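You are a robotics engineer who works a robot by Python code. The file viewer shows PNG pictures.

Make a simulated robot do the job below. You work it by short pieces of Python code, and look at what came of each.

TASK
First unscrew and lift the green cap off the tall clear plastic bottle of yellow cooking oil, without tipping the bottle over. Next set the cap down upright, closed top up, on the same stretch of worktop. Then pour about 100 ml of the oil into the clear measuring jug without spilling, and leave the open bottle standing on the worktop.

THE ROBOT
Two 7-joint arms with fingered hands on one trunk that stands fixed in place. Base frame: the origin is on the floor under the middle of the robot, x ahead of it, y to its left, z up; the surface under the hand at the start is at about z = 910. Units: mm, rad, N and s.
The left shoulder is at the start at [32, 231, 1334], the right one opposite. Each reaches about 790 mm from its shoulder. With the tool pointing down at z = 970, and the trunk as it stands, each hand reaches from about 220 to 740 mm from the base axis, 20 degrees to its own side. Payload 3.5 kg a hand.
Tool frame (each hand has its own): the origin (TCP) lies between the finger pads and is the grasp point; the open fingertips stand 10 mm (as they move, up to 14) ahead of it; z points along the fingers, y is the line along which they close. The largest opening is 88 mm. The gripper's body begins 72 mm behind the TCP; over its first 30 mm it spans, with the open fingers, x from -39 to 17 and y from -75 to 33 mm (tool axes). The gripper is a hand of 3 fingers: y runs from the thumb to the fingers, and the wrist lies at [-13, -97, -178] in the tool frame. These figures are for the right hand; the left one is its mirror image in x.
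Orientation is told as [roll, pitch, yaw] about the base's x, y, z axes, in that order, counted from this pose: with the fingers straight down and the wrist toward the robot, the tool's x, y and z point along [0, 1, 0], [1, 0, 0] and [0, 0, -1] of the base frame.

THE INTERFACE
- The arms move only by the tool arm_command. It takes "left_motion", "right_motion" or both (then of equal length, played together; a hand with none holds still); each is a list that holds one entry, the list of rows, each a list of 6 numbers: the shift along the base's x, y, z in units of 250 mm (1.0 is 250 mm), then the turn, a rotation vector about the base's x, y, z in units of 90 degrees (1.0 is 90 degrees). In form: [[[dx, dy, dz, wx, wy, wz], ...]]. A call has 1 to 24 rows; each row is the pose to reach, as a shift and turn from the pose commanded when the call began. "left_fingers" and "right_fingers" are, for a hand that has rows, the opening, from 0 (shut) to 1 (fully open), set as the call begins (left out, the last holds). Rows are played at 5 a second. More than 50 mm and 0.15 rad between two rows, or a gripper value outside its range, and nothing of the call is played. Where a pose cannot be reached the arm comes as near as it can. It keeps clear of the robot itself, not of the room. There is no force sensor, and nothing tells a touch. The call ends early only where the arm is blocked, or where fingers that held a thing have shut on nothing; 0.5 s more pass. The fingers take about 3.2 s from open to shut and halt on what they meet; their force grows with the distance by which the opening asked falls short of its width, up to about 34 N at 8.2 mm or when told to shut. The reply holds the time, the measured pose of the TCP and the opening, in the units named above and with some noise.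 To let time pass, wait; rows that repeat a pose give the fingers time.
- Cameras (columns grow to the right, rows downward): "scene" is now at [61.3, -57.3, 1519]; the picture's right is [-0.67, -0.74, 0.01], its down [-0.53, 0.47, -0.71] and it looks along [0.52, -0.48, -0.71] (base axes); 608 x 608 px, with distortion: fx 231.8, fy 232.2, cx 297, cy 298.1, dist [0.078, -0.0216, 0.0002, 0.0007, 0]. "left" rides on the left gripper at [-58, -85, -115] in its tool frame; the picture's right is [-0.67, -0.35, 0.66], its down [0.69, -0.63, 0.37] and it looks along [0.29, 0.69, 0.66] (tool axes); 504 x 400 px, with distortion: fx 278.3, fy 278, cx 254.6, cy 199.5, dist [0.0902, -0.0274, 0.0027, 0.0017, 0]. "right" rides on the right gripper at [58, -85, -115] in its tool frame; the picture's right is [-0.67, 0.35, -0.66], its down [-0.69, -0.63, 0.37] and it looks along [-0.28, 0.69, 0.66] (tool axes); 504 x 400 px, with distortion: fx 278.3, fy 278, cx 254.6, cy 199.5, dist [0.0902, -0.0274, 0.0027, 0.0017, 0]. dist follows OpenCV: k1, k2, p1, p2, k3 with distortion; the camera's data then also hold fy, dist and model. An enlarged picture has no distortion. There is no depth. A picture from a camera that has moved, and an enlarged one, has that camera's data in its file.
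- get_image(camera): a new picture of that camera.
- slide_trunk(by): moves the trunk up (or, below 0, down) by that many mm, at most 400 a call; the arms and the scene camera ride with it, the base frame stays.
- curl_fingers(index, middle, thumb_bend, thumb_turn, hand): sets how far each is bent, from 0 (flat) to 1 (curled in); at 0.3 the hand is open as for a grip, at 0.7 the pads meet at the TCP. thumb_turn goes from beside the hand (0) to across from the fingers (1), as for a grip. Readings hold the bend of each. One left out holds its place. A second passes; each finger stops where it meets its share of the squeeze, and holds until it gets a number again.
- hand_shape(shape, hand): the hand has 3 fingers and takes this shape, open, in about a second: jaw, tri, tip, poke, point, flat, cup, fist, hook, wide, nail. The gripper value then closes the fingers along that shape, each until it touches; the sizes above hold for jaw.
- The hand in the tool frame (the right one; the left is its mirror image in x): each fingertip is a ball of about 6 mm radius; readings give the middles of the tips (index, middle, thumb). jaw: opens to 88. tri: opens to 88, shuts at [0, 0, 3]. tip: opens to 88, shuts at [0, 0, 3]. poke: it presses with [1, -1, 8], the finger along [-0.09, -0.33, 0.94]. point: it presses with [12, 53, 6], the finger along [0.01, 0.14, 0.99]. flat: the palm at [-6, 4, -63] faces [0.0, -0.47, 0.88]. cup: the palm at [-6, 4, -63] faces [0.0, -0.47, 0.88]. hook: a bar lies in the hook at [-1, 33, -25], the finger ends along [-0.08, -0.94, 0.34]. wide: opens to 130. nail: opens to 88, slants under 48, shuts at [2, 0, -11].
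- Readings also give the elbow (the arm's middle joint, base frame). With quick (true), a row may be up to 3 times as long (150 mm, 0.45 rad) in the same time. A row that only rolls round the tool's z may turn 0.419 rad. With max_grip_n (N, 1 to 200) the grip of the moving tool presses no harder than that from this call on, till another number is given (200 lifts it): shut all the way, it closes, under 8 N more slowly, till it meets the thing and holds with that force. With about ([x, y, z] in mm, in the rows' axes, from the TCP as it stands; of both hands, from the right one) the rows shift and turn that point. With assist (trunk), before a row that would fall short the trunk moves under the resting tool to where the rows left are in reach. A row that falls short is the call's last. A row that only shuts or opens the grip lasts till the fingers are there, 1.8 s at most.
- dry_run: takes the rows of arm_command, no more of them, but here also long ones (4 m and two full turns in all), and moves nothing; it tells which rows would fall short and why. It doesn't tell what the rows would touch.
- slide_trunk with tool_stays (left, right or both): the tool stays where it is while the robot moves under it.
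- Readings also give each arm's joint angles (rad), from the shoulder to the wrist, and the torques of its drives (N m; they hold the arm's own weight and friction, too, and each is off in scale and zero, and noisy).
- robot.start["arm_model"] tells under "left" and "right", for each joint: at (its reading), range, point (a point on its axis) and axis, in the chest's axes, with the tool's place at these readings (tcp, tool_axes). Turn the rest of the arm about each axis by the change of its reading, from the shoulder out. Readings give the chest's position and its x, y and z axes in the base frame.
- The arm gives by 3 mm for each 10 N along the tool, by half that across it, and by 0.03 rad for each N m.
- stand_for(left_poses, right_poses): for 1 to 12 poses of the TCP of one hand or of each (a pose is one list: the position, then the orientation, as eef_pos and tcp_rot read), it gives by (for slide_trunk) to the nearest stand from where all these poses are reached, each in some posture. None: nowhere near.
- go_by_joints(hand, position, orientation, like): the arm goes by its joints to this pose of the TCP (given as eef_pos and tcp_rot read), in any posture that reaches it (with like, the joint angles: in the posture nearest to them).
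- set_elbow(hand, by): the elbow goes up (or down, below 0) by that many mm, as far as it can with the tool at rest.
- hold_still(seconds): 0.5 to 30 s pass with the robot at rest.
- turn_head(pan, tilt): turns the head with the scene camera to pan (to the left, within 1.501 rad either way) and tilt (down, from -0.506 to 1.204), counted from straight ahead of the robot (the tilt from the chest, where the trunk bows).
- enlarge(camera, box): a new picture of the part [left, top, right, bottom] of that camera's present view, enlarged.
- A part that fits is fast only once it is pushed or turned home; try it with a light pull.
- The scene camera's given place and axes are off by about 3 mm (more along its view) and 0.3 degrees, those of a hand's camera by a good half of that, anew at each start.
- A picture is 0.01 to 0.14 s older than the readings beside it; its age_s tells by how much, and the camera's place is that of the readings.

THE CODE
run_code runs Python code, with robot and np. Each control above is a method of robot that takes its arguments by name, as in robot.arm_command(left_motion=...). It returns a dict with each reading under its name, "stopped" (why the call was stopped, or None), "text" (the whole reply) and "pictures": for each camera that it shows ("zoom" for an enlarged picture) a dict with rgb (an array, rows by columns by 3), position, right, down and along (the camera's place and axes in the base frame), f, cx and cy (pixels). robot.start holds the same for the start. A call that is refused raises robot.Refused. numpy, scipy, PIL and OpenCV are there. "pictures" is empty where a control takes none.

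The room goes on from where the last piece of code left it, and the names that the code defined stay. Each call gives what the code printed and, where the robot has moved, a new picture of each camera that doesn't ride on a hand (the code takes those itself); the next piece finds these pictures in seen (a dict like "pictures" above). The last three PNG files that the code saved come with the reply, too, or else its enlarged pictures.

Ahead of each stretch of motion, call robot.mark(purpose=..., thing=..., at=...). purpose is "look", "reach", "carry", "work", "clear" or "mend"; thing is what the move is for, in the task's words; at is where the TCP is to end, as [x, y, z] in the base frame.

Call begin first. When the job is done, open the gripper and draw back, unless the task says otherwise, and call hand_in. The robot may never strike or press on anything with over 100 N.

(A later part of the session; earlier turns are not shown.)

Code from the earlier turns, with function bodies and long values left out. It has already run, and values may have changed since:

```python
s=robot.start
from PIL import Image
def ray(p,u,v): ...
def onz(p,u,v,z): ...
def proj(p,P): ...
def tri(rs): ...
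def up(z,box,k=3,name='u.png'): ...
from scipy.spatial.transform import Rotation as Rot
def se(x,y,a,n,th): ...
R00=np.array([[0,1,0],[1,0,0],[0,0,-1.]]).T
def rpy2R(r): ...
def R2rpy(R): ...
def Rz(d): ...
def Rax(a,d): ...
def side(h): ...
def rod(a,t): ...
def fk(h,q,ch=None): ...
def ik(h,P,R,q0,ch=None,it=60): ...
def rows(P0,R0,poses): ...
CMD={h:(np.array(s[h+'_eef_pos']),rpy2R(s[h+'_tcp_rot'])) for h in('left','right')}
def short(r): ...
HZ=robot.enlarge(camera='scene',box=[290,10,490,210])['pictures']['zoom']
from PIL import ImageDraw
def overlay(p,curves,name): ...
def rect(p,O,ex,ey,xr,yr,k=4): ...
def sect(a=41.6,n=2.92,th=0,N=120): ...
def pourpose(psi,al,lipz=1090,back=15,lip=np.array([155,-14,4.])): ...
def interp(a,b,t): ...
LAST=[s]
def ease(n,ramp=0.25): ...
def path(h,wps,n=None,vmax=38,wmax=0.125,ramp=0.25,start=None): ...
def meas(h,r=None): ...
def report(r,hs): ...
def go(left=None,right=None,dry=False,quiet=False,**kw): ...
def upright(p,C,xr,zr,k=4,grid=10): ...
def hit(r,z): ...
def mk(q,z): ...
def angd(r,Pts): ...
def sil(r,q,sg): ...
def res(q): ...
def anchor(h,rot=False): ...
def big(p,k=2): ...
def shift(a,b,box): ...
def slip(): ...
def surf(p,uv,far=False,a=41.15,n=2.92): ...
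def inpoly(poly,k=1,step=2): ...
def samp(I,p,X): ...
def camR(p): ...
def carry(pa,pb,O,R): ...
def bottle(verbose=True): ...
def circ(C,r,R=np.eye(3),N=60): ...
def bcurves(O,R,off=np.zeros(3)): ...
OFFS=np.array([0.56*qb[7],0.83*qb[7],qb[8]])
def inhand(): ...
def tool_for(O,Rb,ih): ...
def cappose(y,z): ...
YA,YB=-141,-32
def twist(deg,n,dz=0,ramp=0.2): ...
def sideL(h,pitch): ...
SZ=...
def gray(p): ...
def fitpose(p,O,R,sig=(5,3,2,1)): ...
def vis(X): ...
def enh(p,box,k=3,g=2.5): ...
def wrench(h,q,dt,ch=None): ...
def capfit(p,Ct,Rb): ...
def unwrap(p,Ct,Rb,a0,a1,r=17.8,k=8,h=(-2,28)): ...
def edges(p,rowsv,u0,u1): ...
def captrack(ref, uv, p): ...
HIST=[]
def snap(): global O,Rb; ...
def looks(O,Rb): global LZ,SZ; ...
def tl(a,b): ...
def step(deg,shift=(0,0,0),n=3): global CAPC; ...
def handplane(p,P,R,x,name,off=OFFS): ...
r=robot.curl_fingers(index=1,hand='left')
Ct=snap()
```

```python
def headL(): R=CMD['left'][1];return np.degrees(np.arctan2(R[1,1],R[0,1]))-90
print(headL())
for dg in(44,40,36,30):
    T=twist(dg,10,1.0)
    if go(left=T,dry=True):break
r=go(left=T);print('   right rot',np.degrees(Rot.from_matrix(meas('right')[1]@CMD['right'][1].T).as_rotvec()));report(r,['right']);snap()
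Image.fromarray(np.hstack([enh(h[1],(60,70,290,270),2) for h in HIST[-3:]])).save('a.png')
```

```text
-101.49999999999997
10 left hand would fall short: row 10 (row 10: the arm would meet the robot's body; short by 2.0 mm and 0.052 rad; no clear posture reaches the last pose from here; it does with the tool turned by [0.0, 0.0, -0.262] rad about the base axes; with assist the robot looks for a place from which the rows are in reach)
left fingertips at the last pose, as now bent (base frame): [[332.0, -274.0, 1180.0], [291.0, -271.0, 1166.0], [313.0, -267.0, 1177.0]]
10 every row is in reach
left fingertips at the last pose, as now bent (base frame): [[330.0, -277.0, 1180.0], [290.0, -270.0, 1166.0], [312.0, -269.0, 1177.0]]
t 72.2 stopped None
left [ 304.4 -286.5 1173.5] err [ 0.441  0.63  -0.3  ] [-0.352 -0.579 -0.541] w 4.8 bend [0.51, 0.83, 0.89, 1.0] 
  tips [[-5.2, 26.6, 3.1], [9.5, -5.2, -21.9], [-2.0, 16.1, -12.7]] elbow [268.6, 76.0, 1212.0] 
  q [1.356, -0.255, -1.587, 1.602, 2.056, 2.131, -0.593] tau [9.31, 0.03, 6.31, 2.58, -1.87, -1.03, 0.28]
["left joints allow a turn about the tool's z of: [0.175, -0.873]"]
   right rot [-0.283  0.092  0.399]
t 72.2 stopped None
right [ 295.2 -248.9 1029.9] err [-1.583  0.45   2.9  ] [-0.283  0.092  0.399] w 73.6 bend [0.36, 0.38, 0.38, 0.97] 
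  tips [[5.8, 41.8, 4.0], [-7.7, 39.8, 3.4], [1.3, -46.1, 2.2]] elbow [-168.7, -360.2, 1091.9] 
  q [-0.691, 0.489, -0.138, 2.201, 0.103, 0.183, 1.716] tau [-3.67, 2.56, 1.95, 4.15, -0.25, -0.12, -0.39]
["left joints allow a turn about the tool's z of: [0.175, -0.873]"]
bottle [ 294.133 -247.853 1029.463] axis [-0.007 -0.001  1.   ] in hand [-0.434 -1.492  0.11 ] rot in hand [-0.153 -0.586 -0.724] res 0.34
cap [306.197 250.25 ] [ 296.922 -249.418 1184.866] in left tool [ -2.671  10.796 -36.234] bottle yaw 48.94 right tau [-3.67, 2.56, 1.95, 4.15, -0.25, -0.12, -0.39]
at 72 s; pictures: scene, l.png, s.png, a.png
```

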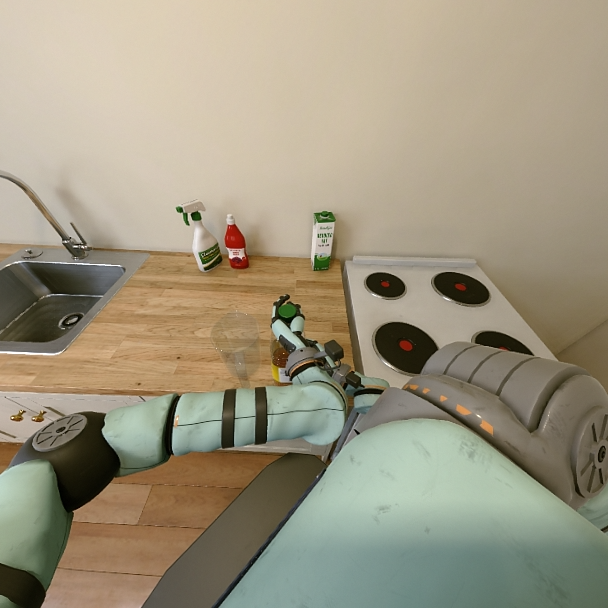

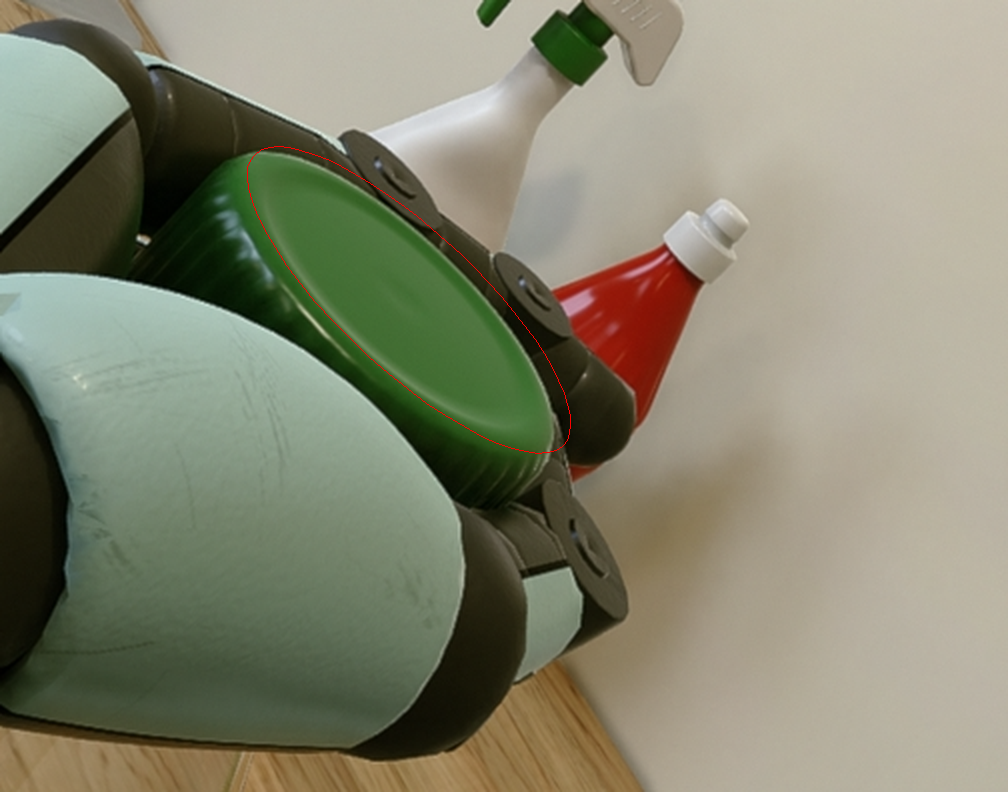

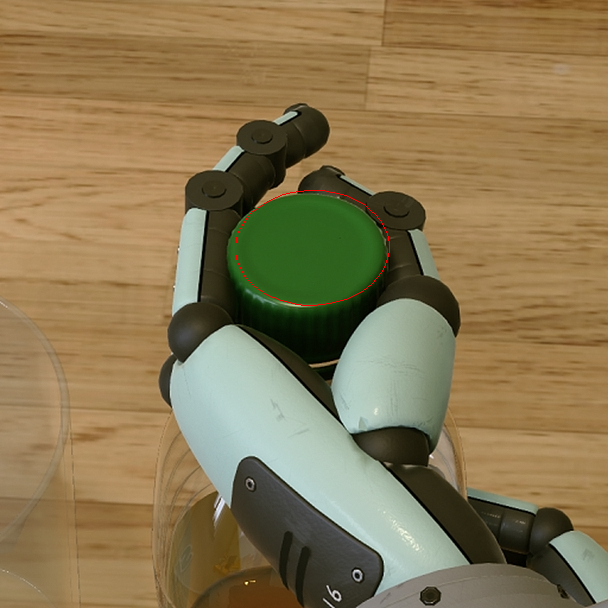

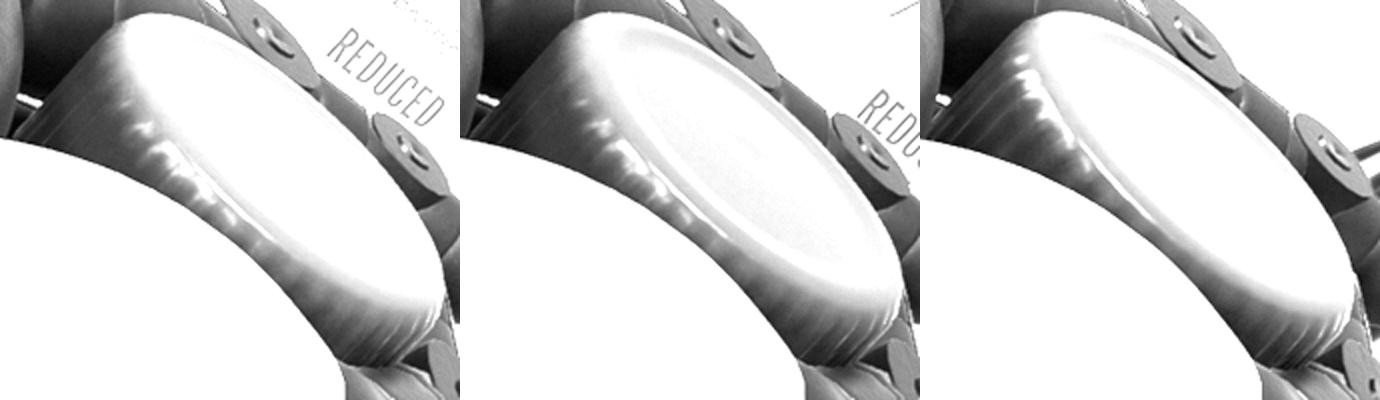

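```python
robot.mark(purpose='reach',thing='green cap',at=[296.,-247.,1181.])
r=go(left=[CMD['left']],left_fingers=0.72,quiet=True);report(r,['left','right'])
Ct=snap();anchor('left')
P0_,_=CMD['left'];h0=headL();C0=np.r_[Ct[:2],1176.5];c0=CMD['left'][1].T@(C0-P0_);print(c0)
def sm(t):t=np.clip(t,0,1);return t*t*(3-2*t)
def swing(t):
    h=h0+(YA-90-h0)*t;p=90*sm((t-0.03)/0.97)*0.35+90*0.65*max(0,(t-0.03)/0.97)
    R=sideL(h,p);off=sideL(h,0)@(np.array([0,c0[1],c0[2]])*(1-sm(t/0.25)))
    z=P0_[2]+(1216-P0_[2])*sm(t/0.3)-10*sm((t-0.8)/0.2)
    return np.r_[(C0-off)[:2],z],R
SW=[swing(t) for t in ease(24,0.12)]
print(max(Rot.from_matrix(b[1]@a[1].T).magnitude() for a,b in zip(SW,SW[1:])))
go(left=SW,dry=True)
```

```text
t 73.9 stopped None
left [ 304.1 -286.2 1173.1] err [ 0.141  0.93  -0.7  ] [ 0.219  0.053 -0.138] w 65.9 bend [0.31, 0.42, 0.43, 0.99] 
  tips [[-5.1, 49.6, 1.4], [8.7, 37.8, 3.2], [-0.3, -37.9, 1.9]] elbow [269.5, 73.6, 1210.3] 
  q [1.356, -0.258, -1.581, 1.602, 2.063, 2.142, -0.609] tau [7.03, 1.19, 3.79, 2.21, -0.53, -0.69, 0.2]
right [ 295.6 -248.1 1029. ] err [-1.183  1.25   2.   ] [-0.222 -0.187 -0.002] w 73.6 bend [0.36, 0.38, 0.38, 0.98] 
  tips [[5.8, 43.4, 4.5], [-7.7, 39.8, 3.4], [0.0, -46.5, 1.5]] elbow [-165.5, -357.6, 1088.3] 
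  q [-0.691, 0.478, -0.138, 2.196, 0.098, 0.19, 1.709] tau [-2.11, 3.16, 2.45, 6.99, -0.09, 0.91, -0.2]
["left joints allow a turn about the tool's z of: [0.175, -0.873]"]
bottle [ 292.224 -246.007 1027.757] axis [-0.019 -0.001  1.   ] in hand [-1.224 -3.93  -0.616] rot in hand [-0.499 -0.823 -0.982] res 0.39
cap [313.711 257.702] [ 294.228 -248.869 1184.866] in left tool [ -2.615   9.049 -37.55 ] bottle yaw 48.29 right tau [-2.11, 3.16, 2.45, 6.99, -0.09, 0.91, -0.2]
[ -3.4     9.137 -37.518]
0.16648219505819567
24 every row is in reach
left fingertips at the last pose, as now bent (base frame): [[252.0, -278.0, 1206.0], [271.0, -280.0, 1205.0], [324.0, -226.0, 1206.0]]
at 74 s; pictures: scene, l.png, s.png
```

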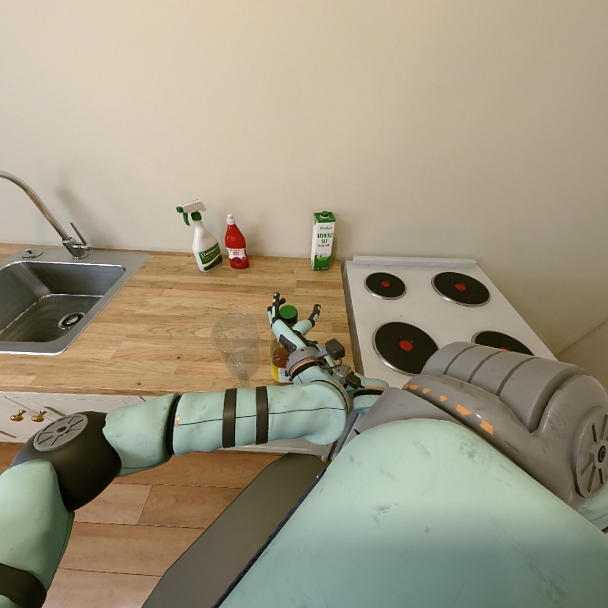

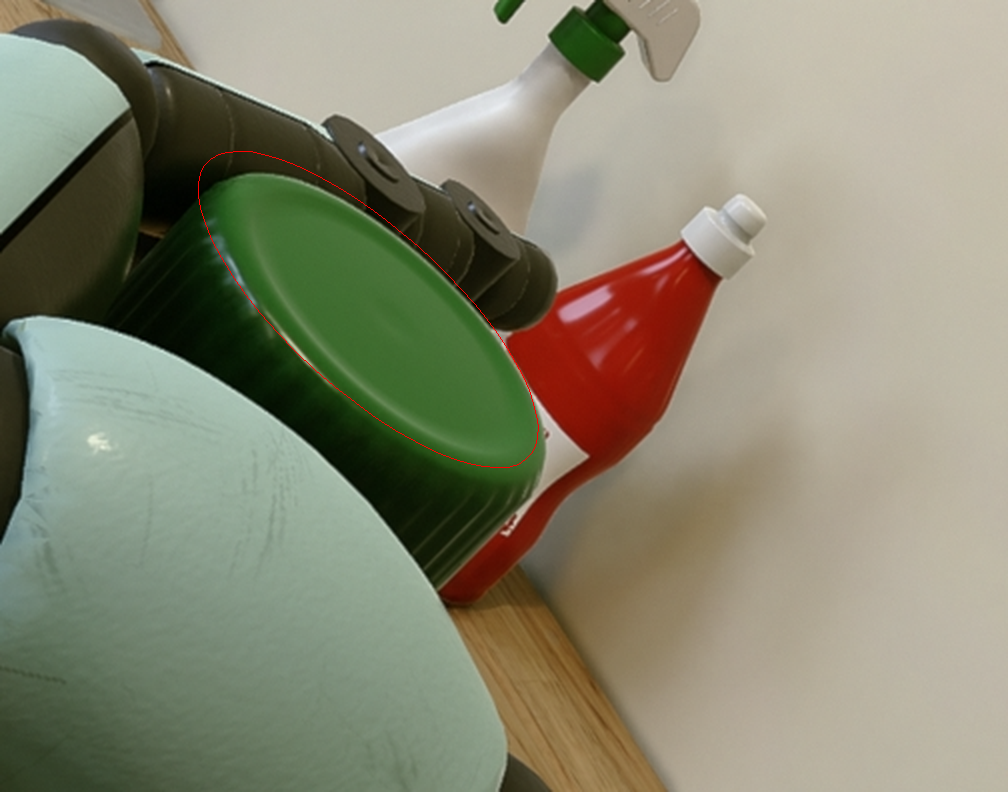

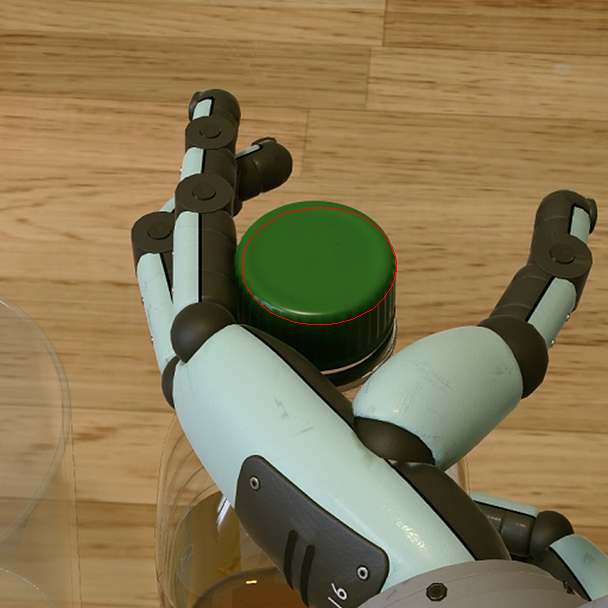

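```python
C1=np.array([296.2,-247,1176.5])
SW=[]
ts=np.r_[0,0,ease(22,0.15)]
for i,t in enumerate(ts):
    u=(i+1)/24
    h=h0+(YA-90-h0)*t;p=90*(0.35*sm(t)+0.65*t)
    off=sideL(h,0)@np.array([0,c0[1]*(1-sm(u/0.15)),c0[2]*(1-sm(u/0.3))])
    Cc=C0+(C1-C0)*sm(u/0.3)
    SW.append((np.r_[(Cc-off)[:2],P0_[2]+(1216-P0_[2])*sm((u-0.04)/0.35)-12*sm((u-0.75)/0.25)],sideL(h,p)))
if go(left=SW,dry=True):
    r=go(left=SW,quick=True,left_fingers=0.66)
    def looks(O,Rb):
        global LZ,SZ
        LZ=robot.enlarge(camera='left',box=[220,190,370,308])['pictures']['zoom'];overlay(big(LZ),[],'l.png')
        SZ=robot.enlarge(camera='scene',box=[252,282,322,352])['pictures']['zoom'];overlay(SZ,[],'s.png')
    Ct=snap()
    Image.fromarray(np.vstack([HIST[0][2],HIST[-1][2]])).save('a.png')
```

```text
24 every row is in reach
left fingertips at the last pose, as now bent (base frame): [[254.0, -276.0, 1204.0], [273.0, -279.0, 1203.0], [326.0, -225.0, 1204.0]]
t 79.5 stopped None
left [ 294.4 -247.6 1206. ] err [-1.8 -0.6  2. ] [ 0.125  0.028 -0.005] w 58.6 bend [0.43, 0.44, 0.43, 0.99] 
  tips [[-4.9, 34.8, 3.0], [8.9, 34.7, 4.2], [-0.1, -36.6, 2.5]] elbow [291.1, 79.8, 1373.4] 
  q [1.897, -0.056, -1.292, 0.932, 2.819, -1.55, -0.719] tau [10.1, 7.36, 3.1, -1.02, 0.32, 0.08, 0.3]
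["left joints allow a turn about the tool's z of: [0.0, -0.873]"]
bottle [ 292.502 -246.254 1027.64 ] axis [-0.004  0.014  1.   ] in hand [-1.434 -3.868 -0.872] rot in hand [-0.25   0.102 -0.995] res 0.35
cap [295.596 258.885] [ 296.873 -245.557 1184.866] in left tool [ 0.029 -3.177 30.137] bottle yaw 48.32 right tau [-2.06, 2.58, 1.99, 6.15, -0.04, 0.63, -0.15]
at 80 s; pictures: scene, l.png, s.png, a.png
```

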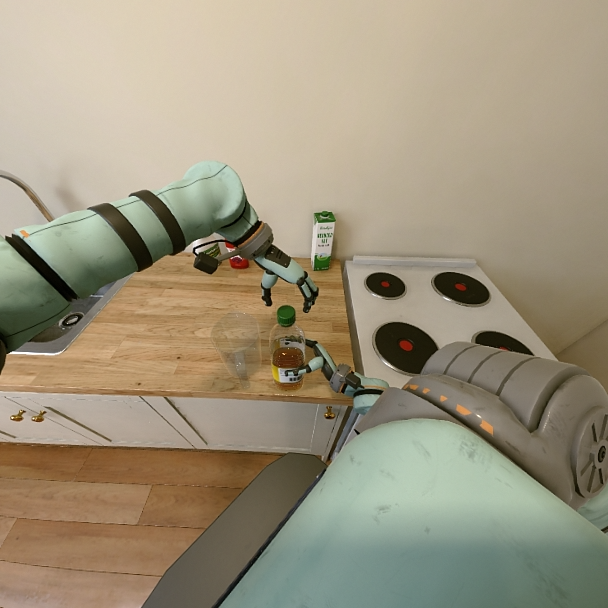

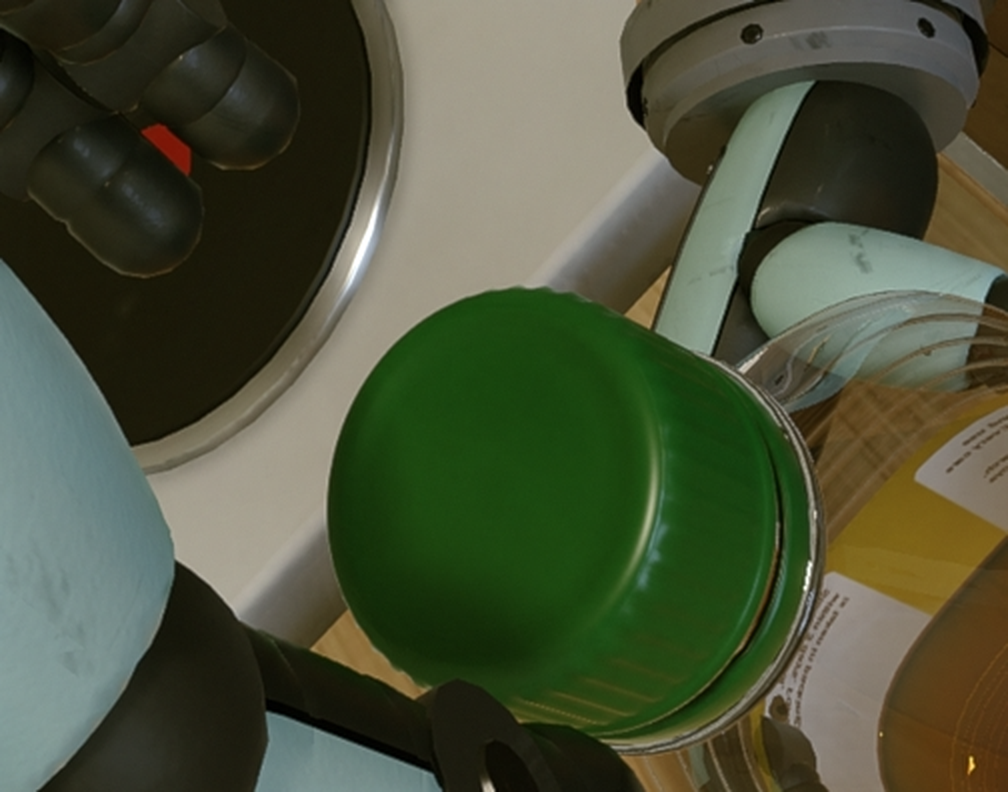

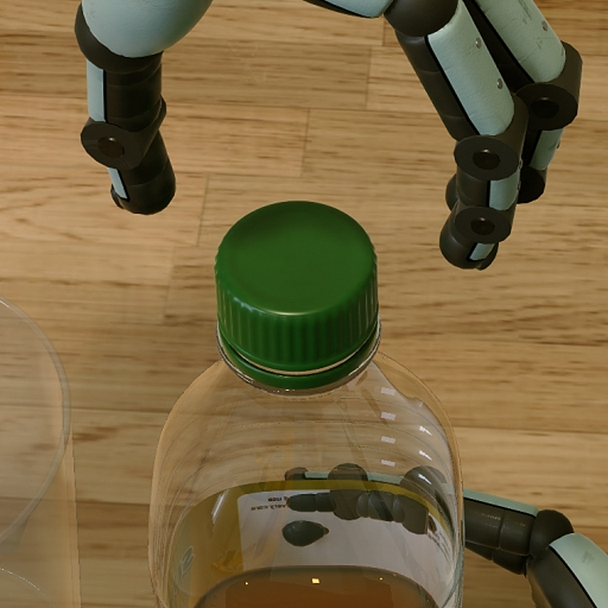

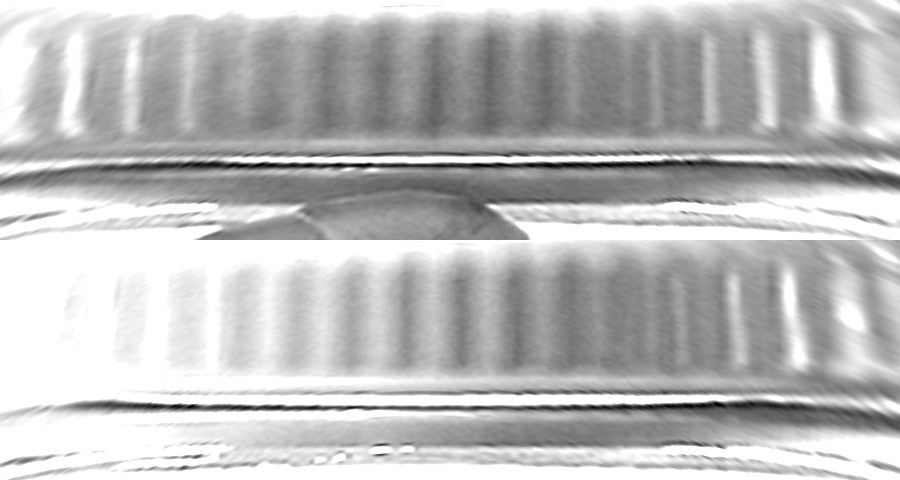

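```python
anchor('left');CAP=np.array([296.6,-246.2]);ZC=1180.5
r=go(left=path('left',[cappose(YA,ZC)],n=4),left_fingers=0.55,quiet=True)
r=go(left=[CMD['left']],left_fingers=0,max_grip_n=18);Ct=snap()
anchor('left');CAPC=np.r_[CAP,0]
robot.mark(purpose='work',thing='green cap',at=[296.6,-246.2,1181.5])
step(13.5,n=4);report(LAST[0],['right'])
Image.fromarray(np.vstack([h[2] for h in HIST[-3:]])).save('a.png')
```

```text
t 82.5 stopped None
left [ 297.3 -246.3 1180.2] err [ 1.329 -0.877 -0.3  ] [0.125 0.028 0.052] w 27.5 bend [0.56, 0.58, 0.57, 1.0] 
  tips [[-5.2, 22.2, 3.5], [8.6, 18.3, 2.3], [0.7, -21.0, 2.3]] elbow [294.8, 81.9, 1363.4] 
  q [1.852, -0.063, -1.323, 0.944, 2.782, -1.508, -0.754] tau [10.79, 7.59, 3.3, -0.58, 0.33, -0.05, 0.28]
["left joints allow a turn about the tool's z of: [0.0, -0.873]"]
bottle [ 292.64  -246.089 1027.605] axis [-0.003  0.014  1.   ] in hand [-1.76  -3.886 -0.805] rot in hand [-0.053  0.217 -0.881] res 0.33
cap [292.022 260.955] [ 297.156 -244.883 1184.866] in left tool [-1.182 -0.776  4.337] bottle yaw 48.32 right tau [-2.51, 3.11, 1.79, 5.18, 0.04, 0.41, -0.07]
t 84.2 stopped None
left [ 297.7 -246.2 1180.2] err [ 0.396 -0.066  0.   ] [ 0.161  0.021 -0.384] w 27.5 bend [0.56, 0.58, 0.58, 1.0] 
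  tips [[-5.8, 21.0, 3.6], [9.8, 19.2, 3.0], [0.7, -21.0, 2.3]] elbow [309.2, 107.3, 1364.0] 
  q [1.826, 0.023, -1.309, 1.127, 2.583, -1.299, -0.532] tau [11.08, 6.91, 4.3, -0.98, 0.44, 0.04, 0.29]
["left joints allow a turn about the tool's z of: [0.175, -0.873]"]
   right rot [-0.513 -0.088  0.112]
bottle [ 292.348 -245.71  1027.586] axis [0.001 0.009 1.   ] in hand [-1.591 -4.079 -0.858] rot in hand [ 0.096  0.116 -0.885] res 0.34
cap [293.44  251.713] [ 297.392 -245.13  1184.866] in left tool [-0.891 -0.647  4.337] bottle yaw 48.49 right tau [-2.43, 3.3, 2.66, 6.0, 0.1, 0.52, -0.08]
t 84.2 stopped None
right [ 296.  -247.7 1029.2] err [-0.783  1.65   2.2  ] [-0.513 -0.088  0.112] w 73.8 bend [0.36, 0.38, 0.38, 0.98] 
  tips [[4.6, 43.1, 3.6], [-9.1, 39.7, 4.2], [0.1, -46.5, 2.6]] elbow [-168.2, -361.8, 1089.2] 
  q [-0.691, 0.485, -0.138, 2.204, 0.122, 0.182, 1.688] tau [-2.43, 3.3, 2.66, 6.0, 0.1, 0.52, -0.08]
["left joints allow a turn about the tool's z of: [0.175, -0.873]"]
at 84 s; pictures: scene, l.png, s.png, a.png
```

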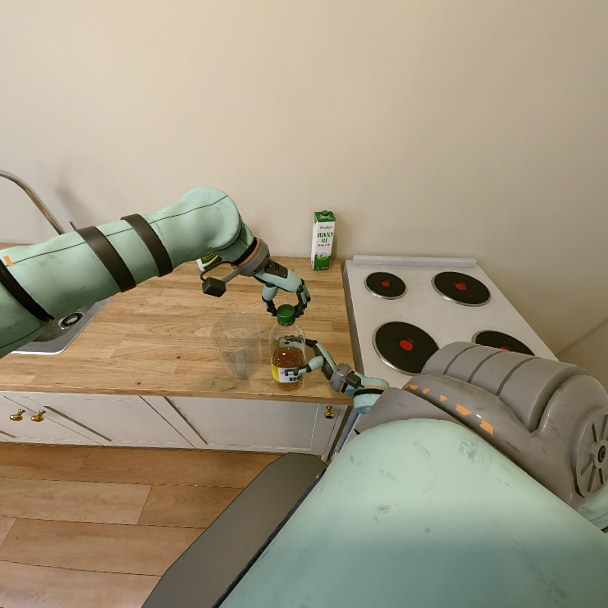

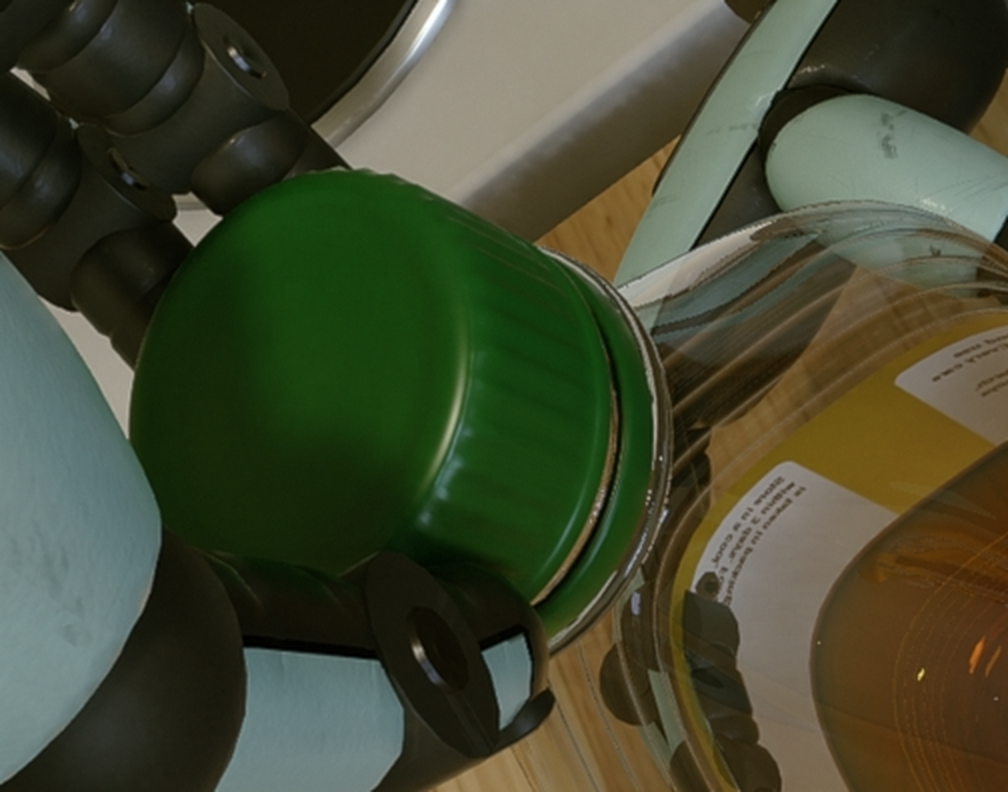

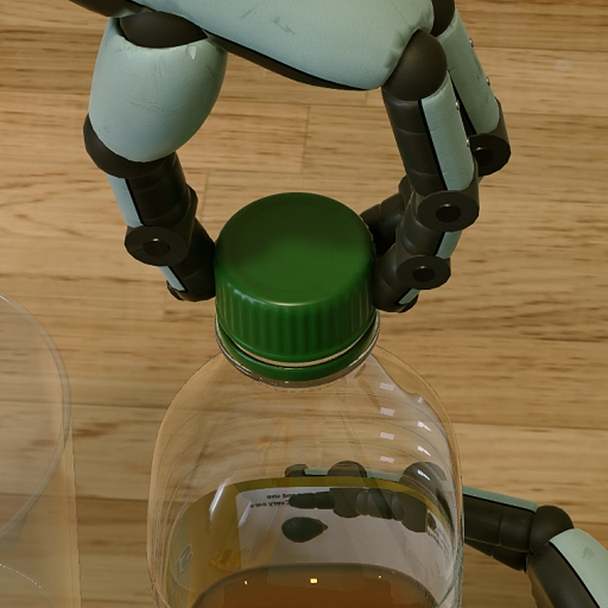

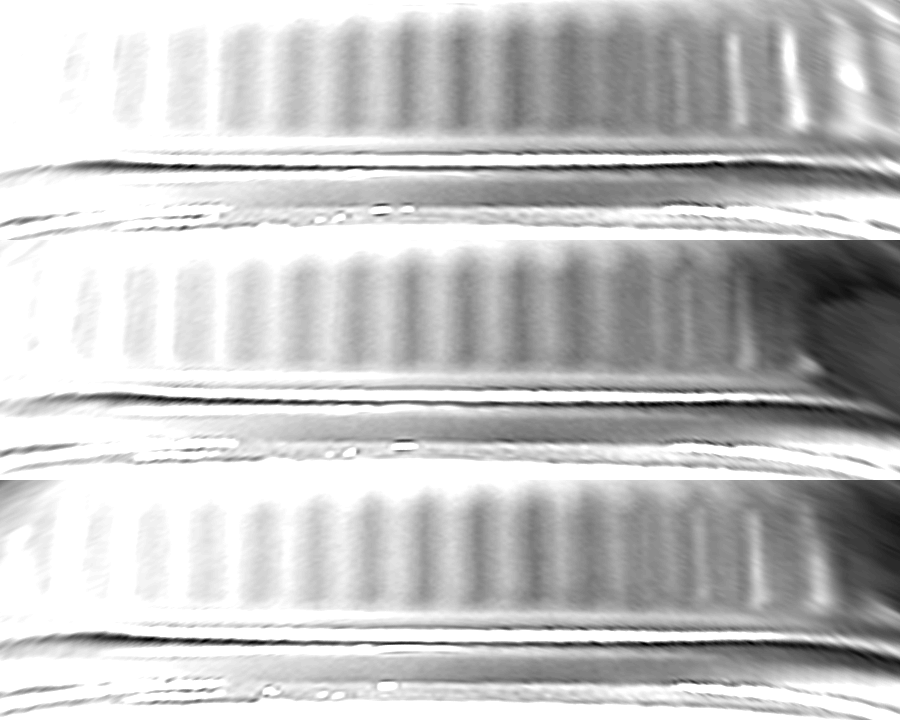

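```python
def yawL(): R=CMD['left'][1];return np.degrees(np.arctan2(R[1,1],R[0,1]))
for YB in(-27,-30,-33,-36):
    T=twist(YB-yawL(),11,0.9)
    if go(left=T,dry=True):break
r=go(left=T);Ct=snap()
TOT=49+YB-YA-2
tp=np.array(r['left_fingertips'])
ok=r['stopped'] is None and abs(tp[2,0])<5
print('total',TOT,ok)
def regrip():
    global ZC
    ZC+=0.9
    n=11;P,R=CMD['left'];y0=yawL();Pe,Re=cappose(YA,ZC)
    T=[CMD['left']]*2+[(P+(Pe-P)*t,Rz(y0+(YA-y0)*t)@R00) for t in ease(n,.25)]
    r=go(left=T,left_fingers=0.56,quiet=True)
    assert r['stopped'] is None
    r=go(left=[CMD['left']],left_fingers=0);return r
def stroke():
    global TOT
    r=go(left=twist(YB-YA,12,1.0));TOT+=YB-YA-2;print('total',TOT);return r
if ok:
    regrip();Ct=snap();r=stroke();Ct=snap()
Image.fromarray(np.vstack([h[2] for h in HIST[-3:]])).save('a.png')
```

```text
11 every row is in reach
left fingertips at the last pose, as now bent (base frame): [[313.0, -260.0, 1178.0], [318.0, -245.0, 1178.0], [278.0, -236.0, 1179.0]]
t 87.4 stopped None
left [ 297.5 -244.4 1180.1] err [ 1.093  1.12  -1.   ] [-0.176  0.284 -0.33 ] w 27.7 bend [0.57, 0.59, 0.56, 1.0] 
  tips [[-5.1, 20.6, 3.1], [8.7, 18.0, 2.8], [-0.5, -20.7, 2.8]] elbow [281.7, 86.0, 1424.1] 
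  q [2.056, 0.021, -1.407, 1.562, 1.698, -1.515, 2.058] tau [9.36, 9.44, 4.65, -2.3, -0.67, -0.28, 0.31]
["left joints allow a turn about the tool's z of: [1.92, 0.0]"]
bottle [ 295.162 -246.637 1028.431] axis [ 0.    -0.002  1.   ] in hand [-0.562 -1.601  0.429] rot in hand [ 0.27  -0.288 -1.087] res 0.32
cap [295.55  214.949] [ 307.32  -254.33  1184.866] in left tool [-4.292 13.296  4.216] bottle yaw 48.4 right tau [-2.31, 3.32, 2.21, 6.54, -0.09, 0.86, -0.22]
total 161 True
t 93.0 stopped None
left [ 296.2 -245.7 1181.3] err [ 0.229 -0.277 -0.1  ] [ 0.115  0.314 -0.292] w 29.7 bend [0.56, 0.58, 0.55, 1.0] 
  tips [[-5.1, 21.8, 2.6], [9.1, 19.5, 2.4], [-0.4, -20.9, 1.8]] elbow [297.1, 81.5, 1330.6] 
  q [1.733, -0.105, -1.117, 0.944, 2.583, -1.649, -0.621] tau [10.45, 6.99, 3.45, 0.67, 0.37, 0.02, 0.29]
["left joints allow a turn about the tool's z of: [0.0, -1.396]"]
bottle [ 293.35  -247.215 1026.758] axis [-0.003  0.011  1.   ] in hand [-2.126 -3.501 -1.688] rot in hand [-0.133  0.062 -1.037] res 0.32
cap [294.837 256.748] [ 297.973 -246.225 1184.866] in left tool [ 1.545 -1.072  5.423] bottle yaw 48.28 right tau [-2.34, 3.22, 1.96, 5.8, -0.01, 0.48, -0.12]
t 96.2 stopped None
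left [ 296.4 -245.3 1183. ] err [0.254 1.791 0.6  ] [ 0.003  0.384 -0.158] w 28.1 bend [0.56, 0.58, 0.57, 1.0] 
  tips [[-5.1, 21.2, 3.3], [10.2, 18.9, 3.3], [-1.4, -22.8, 3.1]] elbow [285.6, 85.6, 1414.1] 
  q [2.016, 0.007, -1.367, 1.553, 1.688, -1.581, 2.065] tau [7.57, 7.25, 3.51, -1.73, -0.37, -0.3, 0.23]
["left joints allow a turn about the tool's z of: [1.92, 0.0]"]
total 273
bottle [ 293.082 -247.13  1026.408] axis [-0.001 -0.     1.   ] in hand [-2.288 -3.524 -1.604] rot in hand [ 0.11  -0.272 -0.977] res 0.32
cap [275.904 283.516] [ 293.735 -237.363 1184.866] in left tool [ 5.867 -5.951  7.152] bottle yaw 48.34 right tau [-2.71, 2.45, 2.13, 6.7, -0.09, 0.89, -0.2]
at 96 s; pictures: scene, l.png, s.png, a.png
```

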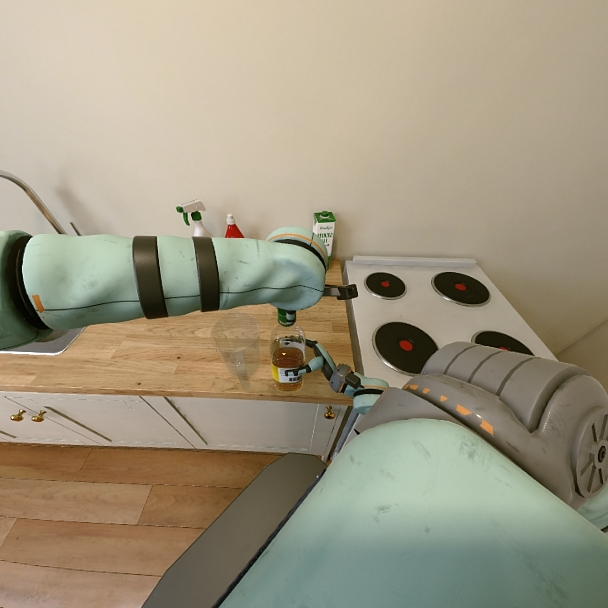

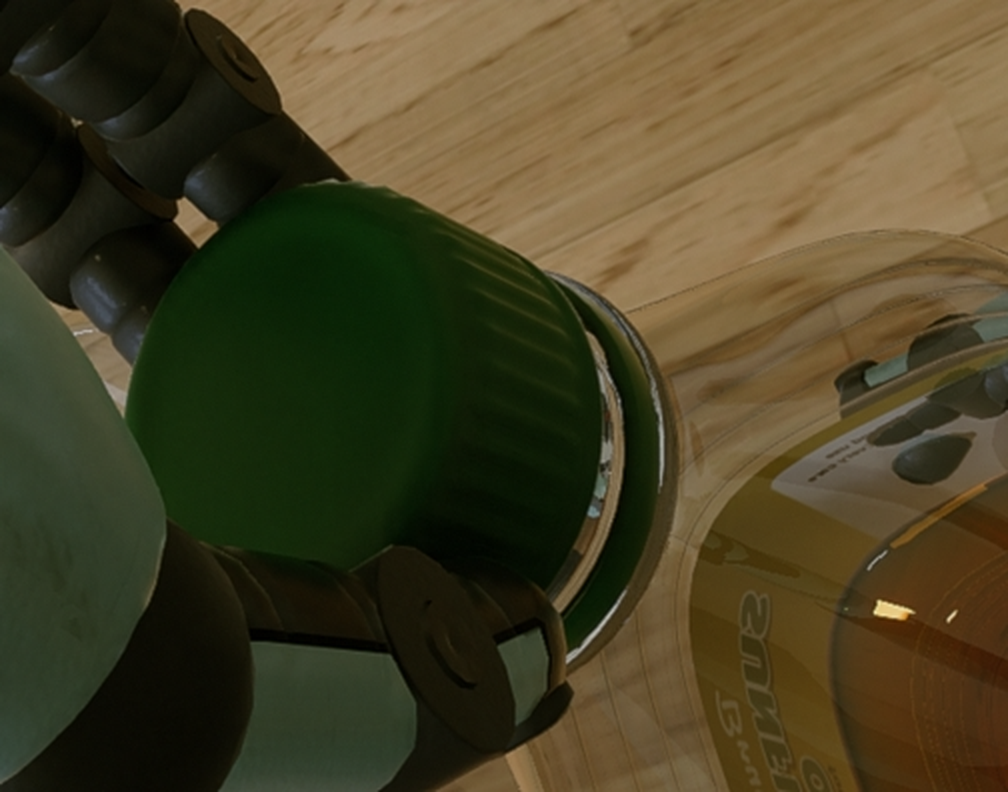

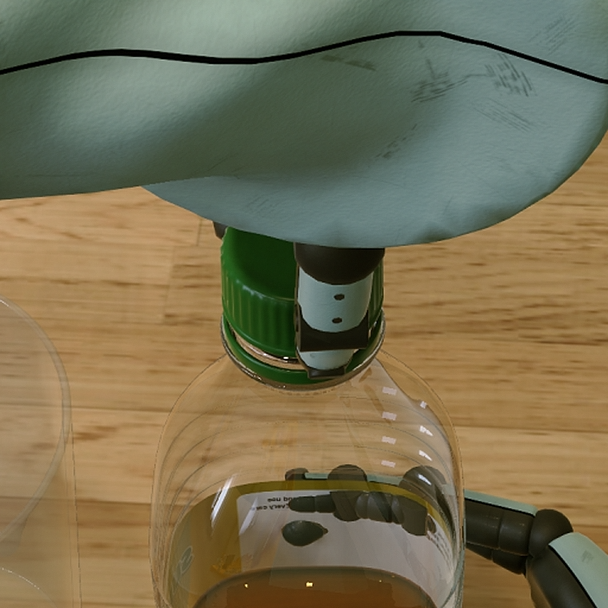

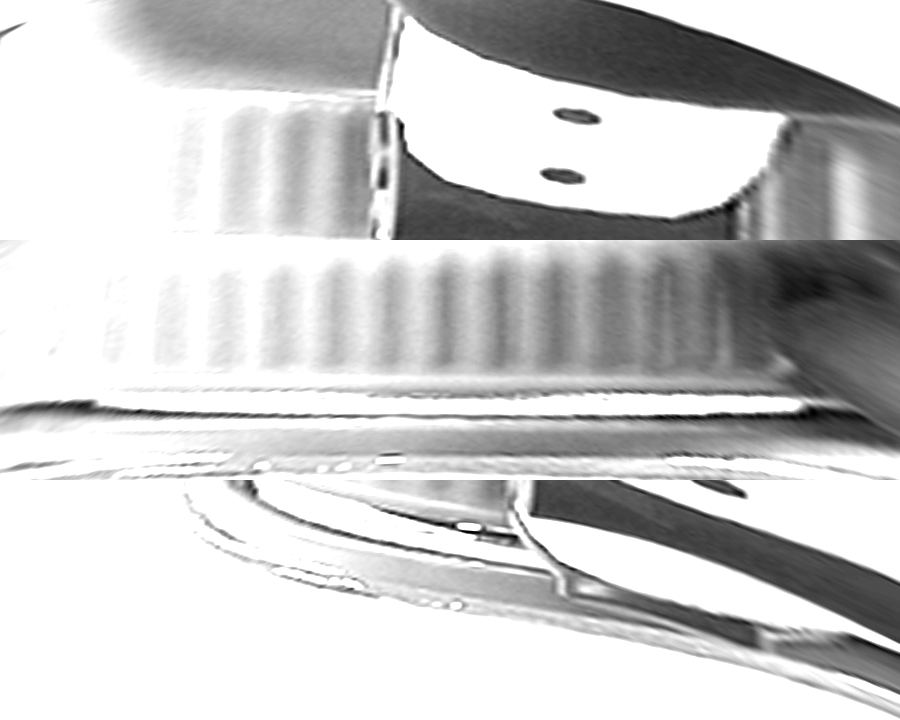

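```python
def stroke_pull(up=3.5):
    global TOT
    T=twist(YB-YA,12,1.0);P,R=T[-1];T=T[:-1]+[(P+[0,0,up*.3],R),(P+[0,0,up*.7],R),(P+[0,0,up],R)]
    r=go(left=T);TOT+=YB-YA-2;print('total',TOT);report(r,['right']);return r
regrip();Ct=snap();r=stroke_pull();Ct=snap()
Image.fromarray(np.hstack([h[1]['rgb'] for h in HIST[-3:]])).save('a.png')
```

```text
t 101.7 stopped None
left [ 297.3 -245.7 1183.3] err [ 1.329 -0.277  1.   ] [ 0.178  0.144 -0.177] w 29.1 bend [0.56, 0.58, 0.56, 1.0] 
  tips [[-4.9, 21.4, 2.8], [9.5, 18.9, 2.4], [0.0, -20.5, 1.8]] elbow [295.0, 80.3, 1335.5] 
  q [1.735, -0.105, -1.117, 0.944, 2.581, -1.648, -0.616] tau [10.66, 6.55, 3.24, 0.6, 0.33, 0.03, 0.26]
["left joints allow a turn about the tool's z of: [0.0, -1.396]"]
bottle [ 293.31  -246.933 1026.859] axis [-0.007  0.016  1.   ] in hand [-2.137 -3.5   -1.588] rot in hand [-0.744  0.232 -0.996] res 0.33
cap [293.812 257.658] [ 298.411 -246.145 1184.866] in left tool [ 1.073 -0.586  7.43 ] bottle yaw 48.32 right tau [-2.47, 3.06, 2.22, 5.67, -0.09, 0.44, -0.22]
t 105.3 stopped None
left [ 296.9 -246.1 1186.1] err [ 0.754  0.991 -0.7  ] [ 0.001  0.128 -0.158] w 28.2 bend [0.57, 0.59, 0.59, 1.0] 
  tips [[-4.5, 19.8, 3.1], [8.6, 18.3, 3.3], [0.9, -21.2, 2.3]] elbow [280.8, 90.0, 1418.0] 
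  q [2.028, 0.014, -1.367, 1.555, 1.695, -1.576, 2.061] tau [8.58, 8.44, 4.08, -1.57, -0.35, -0.28, 0.23]
["left joints allow a turn about the tool's z of: [1.92, 0.0]"]
total 385
t 105.3 stopped None
right [ 296.6 -248.1 1028.7] err [-0.183  1.25   1.7  ] [-0.277  0.012  0.055] w 73.9 bend [0.35, 0.38, 0.38, 0.98] 
  tips [[5.0, 42.5, 4.4], [-9.1, 39.7, 4.2], [0.5, -46.2, 2.4]] elbow [-169.3, -358.6, 1090.7] 
  q [-0.689, 0.482, -0.141, 2.197, 0.122, 0.188, 1.684] tau [-1.46, 2.39, 2.28, 6.71, -0.05, 0.93, -0.16]
["left joints allow a turn about the tool's z of: [1.92, 0.0]"]
bottle [ 292.79  -247.01  1026.495] axis [-0.001  0.001  1.   ] in hand [-2.2   -3.607 -1.649] rot in hand [ 0.095 -0.204 -0.953] res 0.32
cap [298.384 185.741] [ 313.08  -260.368 1184.866] in left tool [-5.299 20.929 10.197] bottle yaw 48.37 right tau [-1.46, 2.39, 2.28, 6.71, -0.05, 0.93, -0.16]
at 105 s; pictures: scene, l.png, s.png, a.png
```

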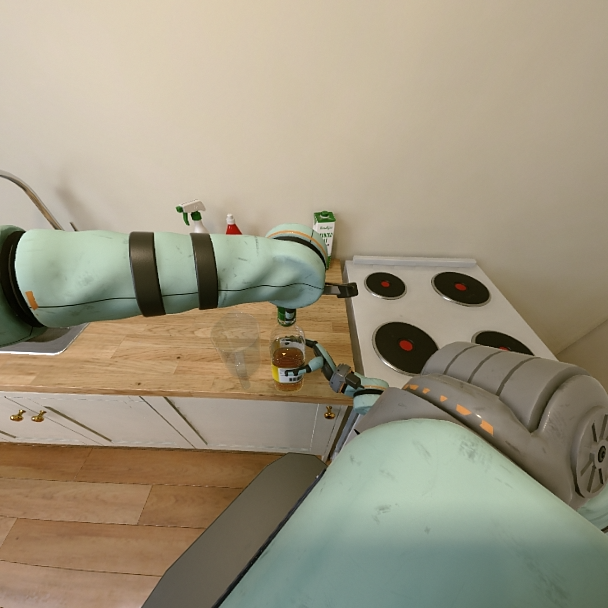

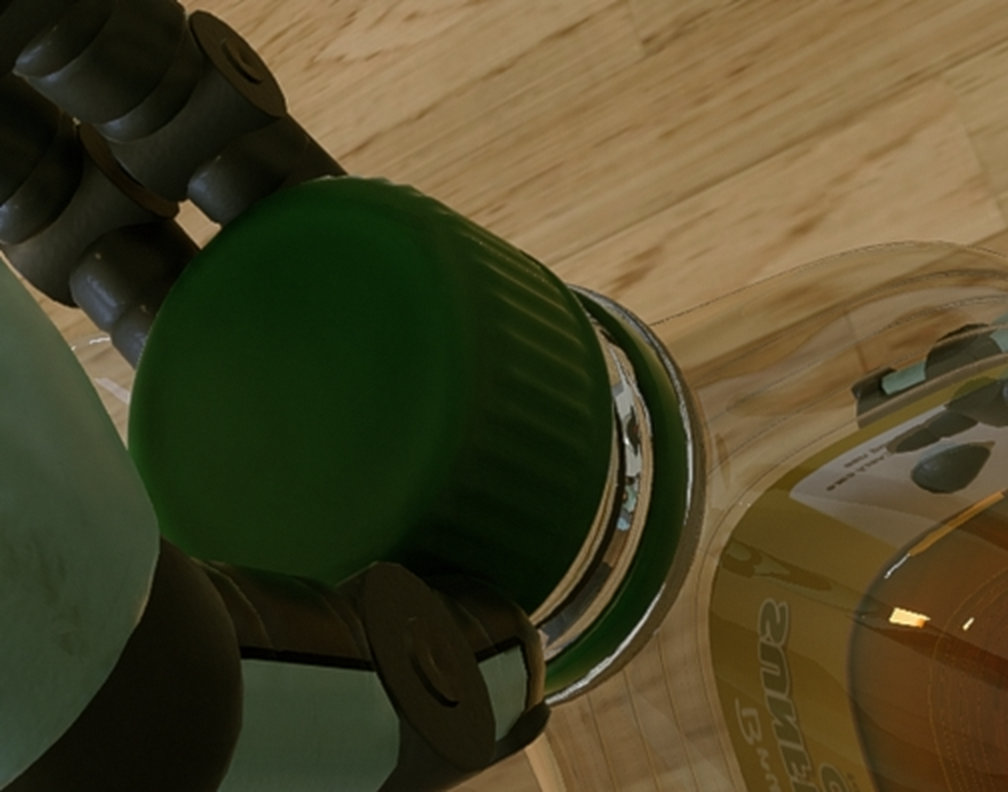

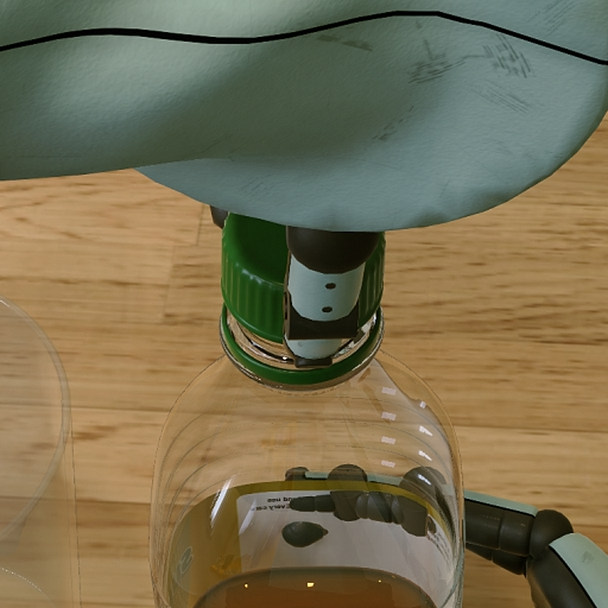

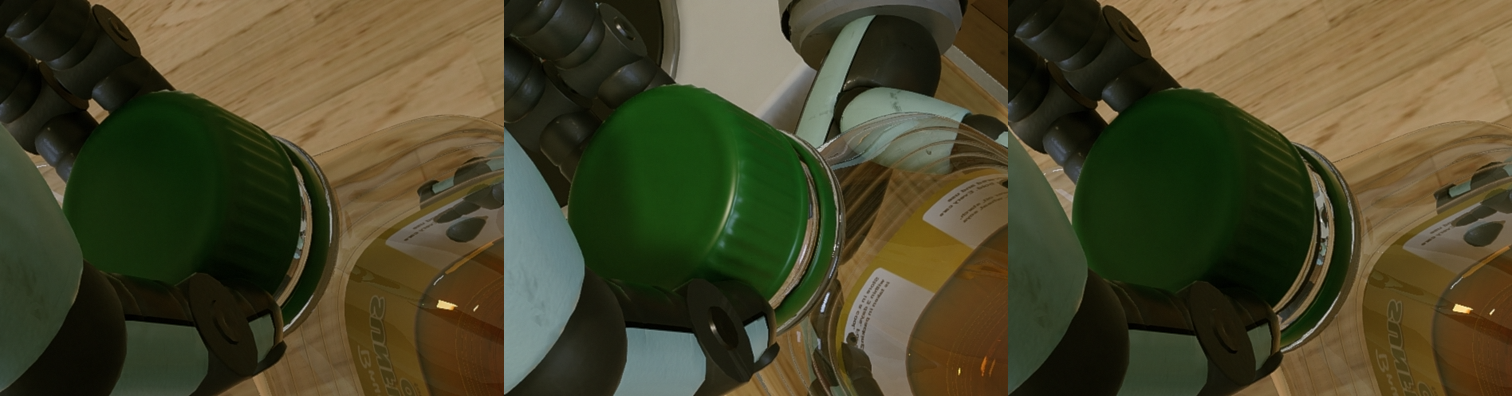

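```python
CP=np.array([555,-55.])
robot.mark(purpose='carry',thing='green cap',at=[555.,-55.,923.])
P,R=CMD['left']
r=go(left=[(P+[0,0,z],R) for z in(3,8,15,24,31,34)]);report(r,['right'])
O,Rb=bottle();looks(O,Rb)
SZ=robot.enlarge(camera='scene',box=[252,275,322,345])['pictures']['zoom'];overlay(SZ,[],'s.png')
```

```text
t 107.0 stopped None
left [ 294.4 -246.7 1222.1] err [-1.746  0.391  1.3  ] [ 0.001  0.128 -0.158] w 28.2 bend [0.57, 0.59, 0.57, 1.0] 
  tips [[-5.1, 19.9, 3.7], [8.6, 18.3, 3.3], [-0.1, -22.4, 4.0]] elbow [279.7, 86.8, 1434.8] 
  q [2.082, 0.044, -1.312, 1.534, 1.778, -1.611, 2.026] tau [8.59, 8.06, 3.96, -1.96, -0.29, -0.34, 0.23]
["left joints allow a turn about the tool's z of: [1.92, 0.0]"]
t 107.0 stopped None
right [ 296.6 -248.1 1028.8] err [-0.183  1.25   1.8  ] [-0.277  0.012  0.055] w 74.0 bend [0.35, 0.38, 0.38, 0.98] 
  tips [[5.0, 42.5, 4.4], [-9.1, 39.7, 4.2], [0.1, -46.0, 2.2]] elbow [-168.7, -359.9, 1092.7] 
  q [-0.689, 0.483, -0.14, 2.197, 0.124, 0.188, 1.684] tau [-2.16, 3.26, 2.55, 6.73, 0.0, 0.73, -0.15]
["left joints allow a turn about the tool's z of: [1.92, 0.0]"]
bottle [ 292.767 -246.955 1026.521] axis [-0.001  0.002  1.   ] in hand [-2.274 -3.66  -1.621] rot in hand [ 0.042 -0.154 -0.924] res 0.31
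at 107 s; pictures: scene, l.png, s.png
```

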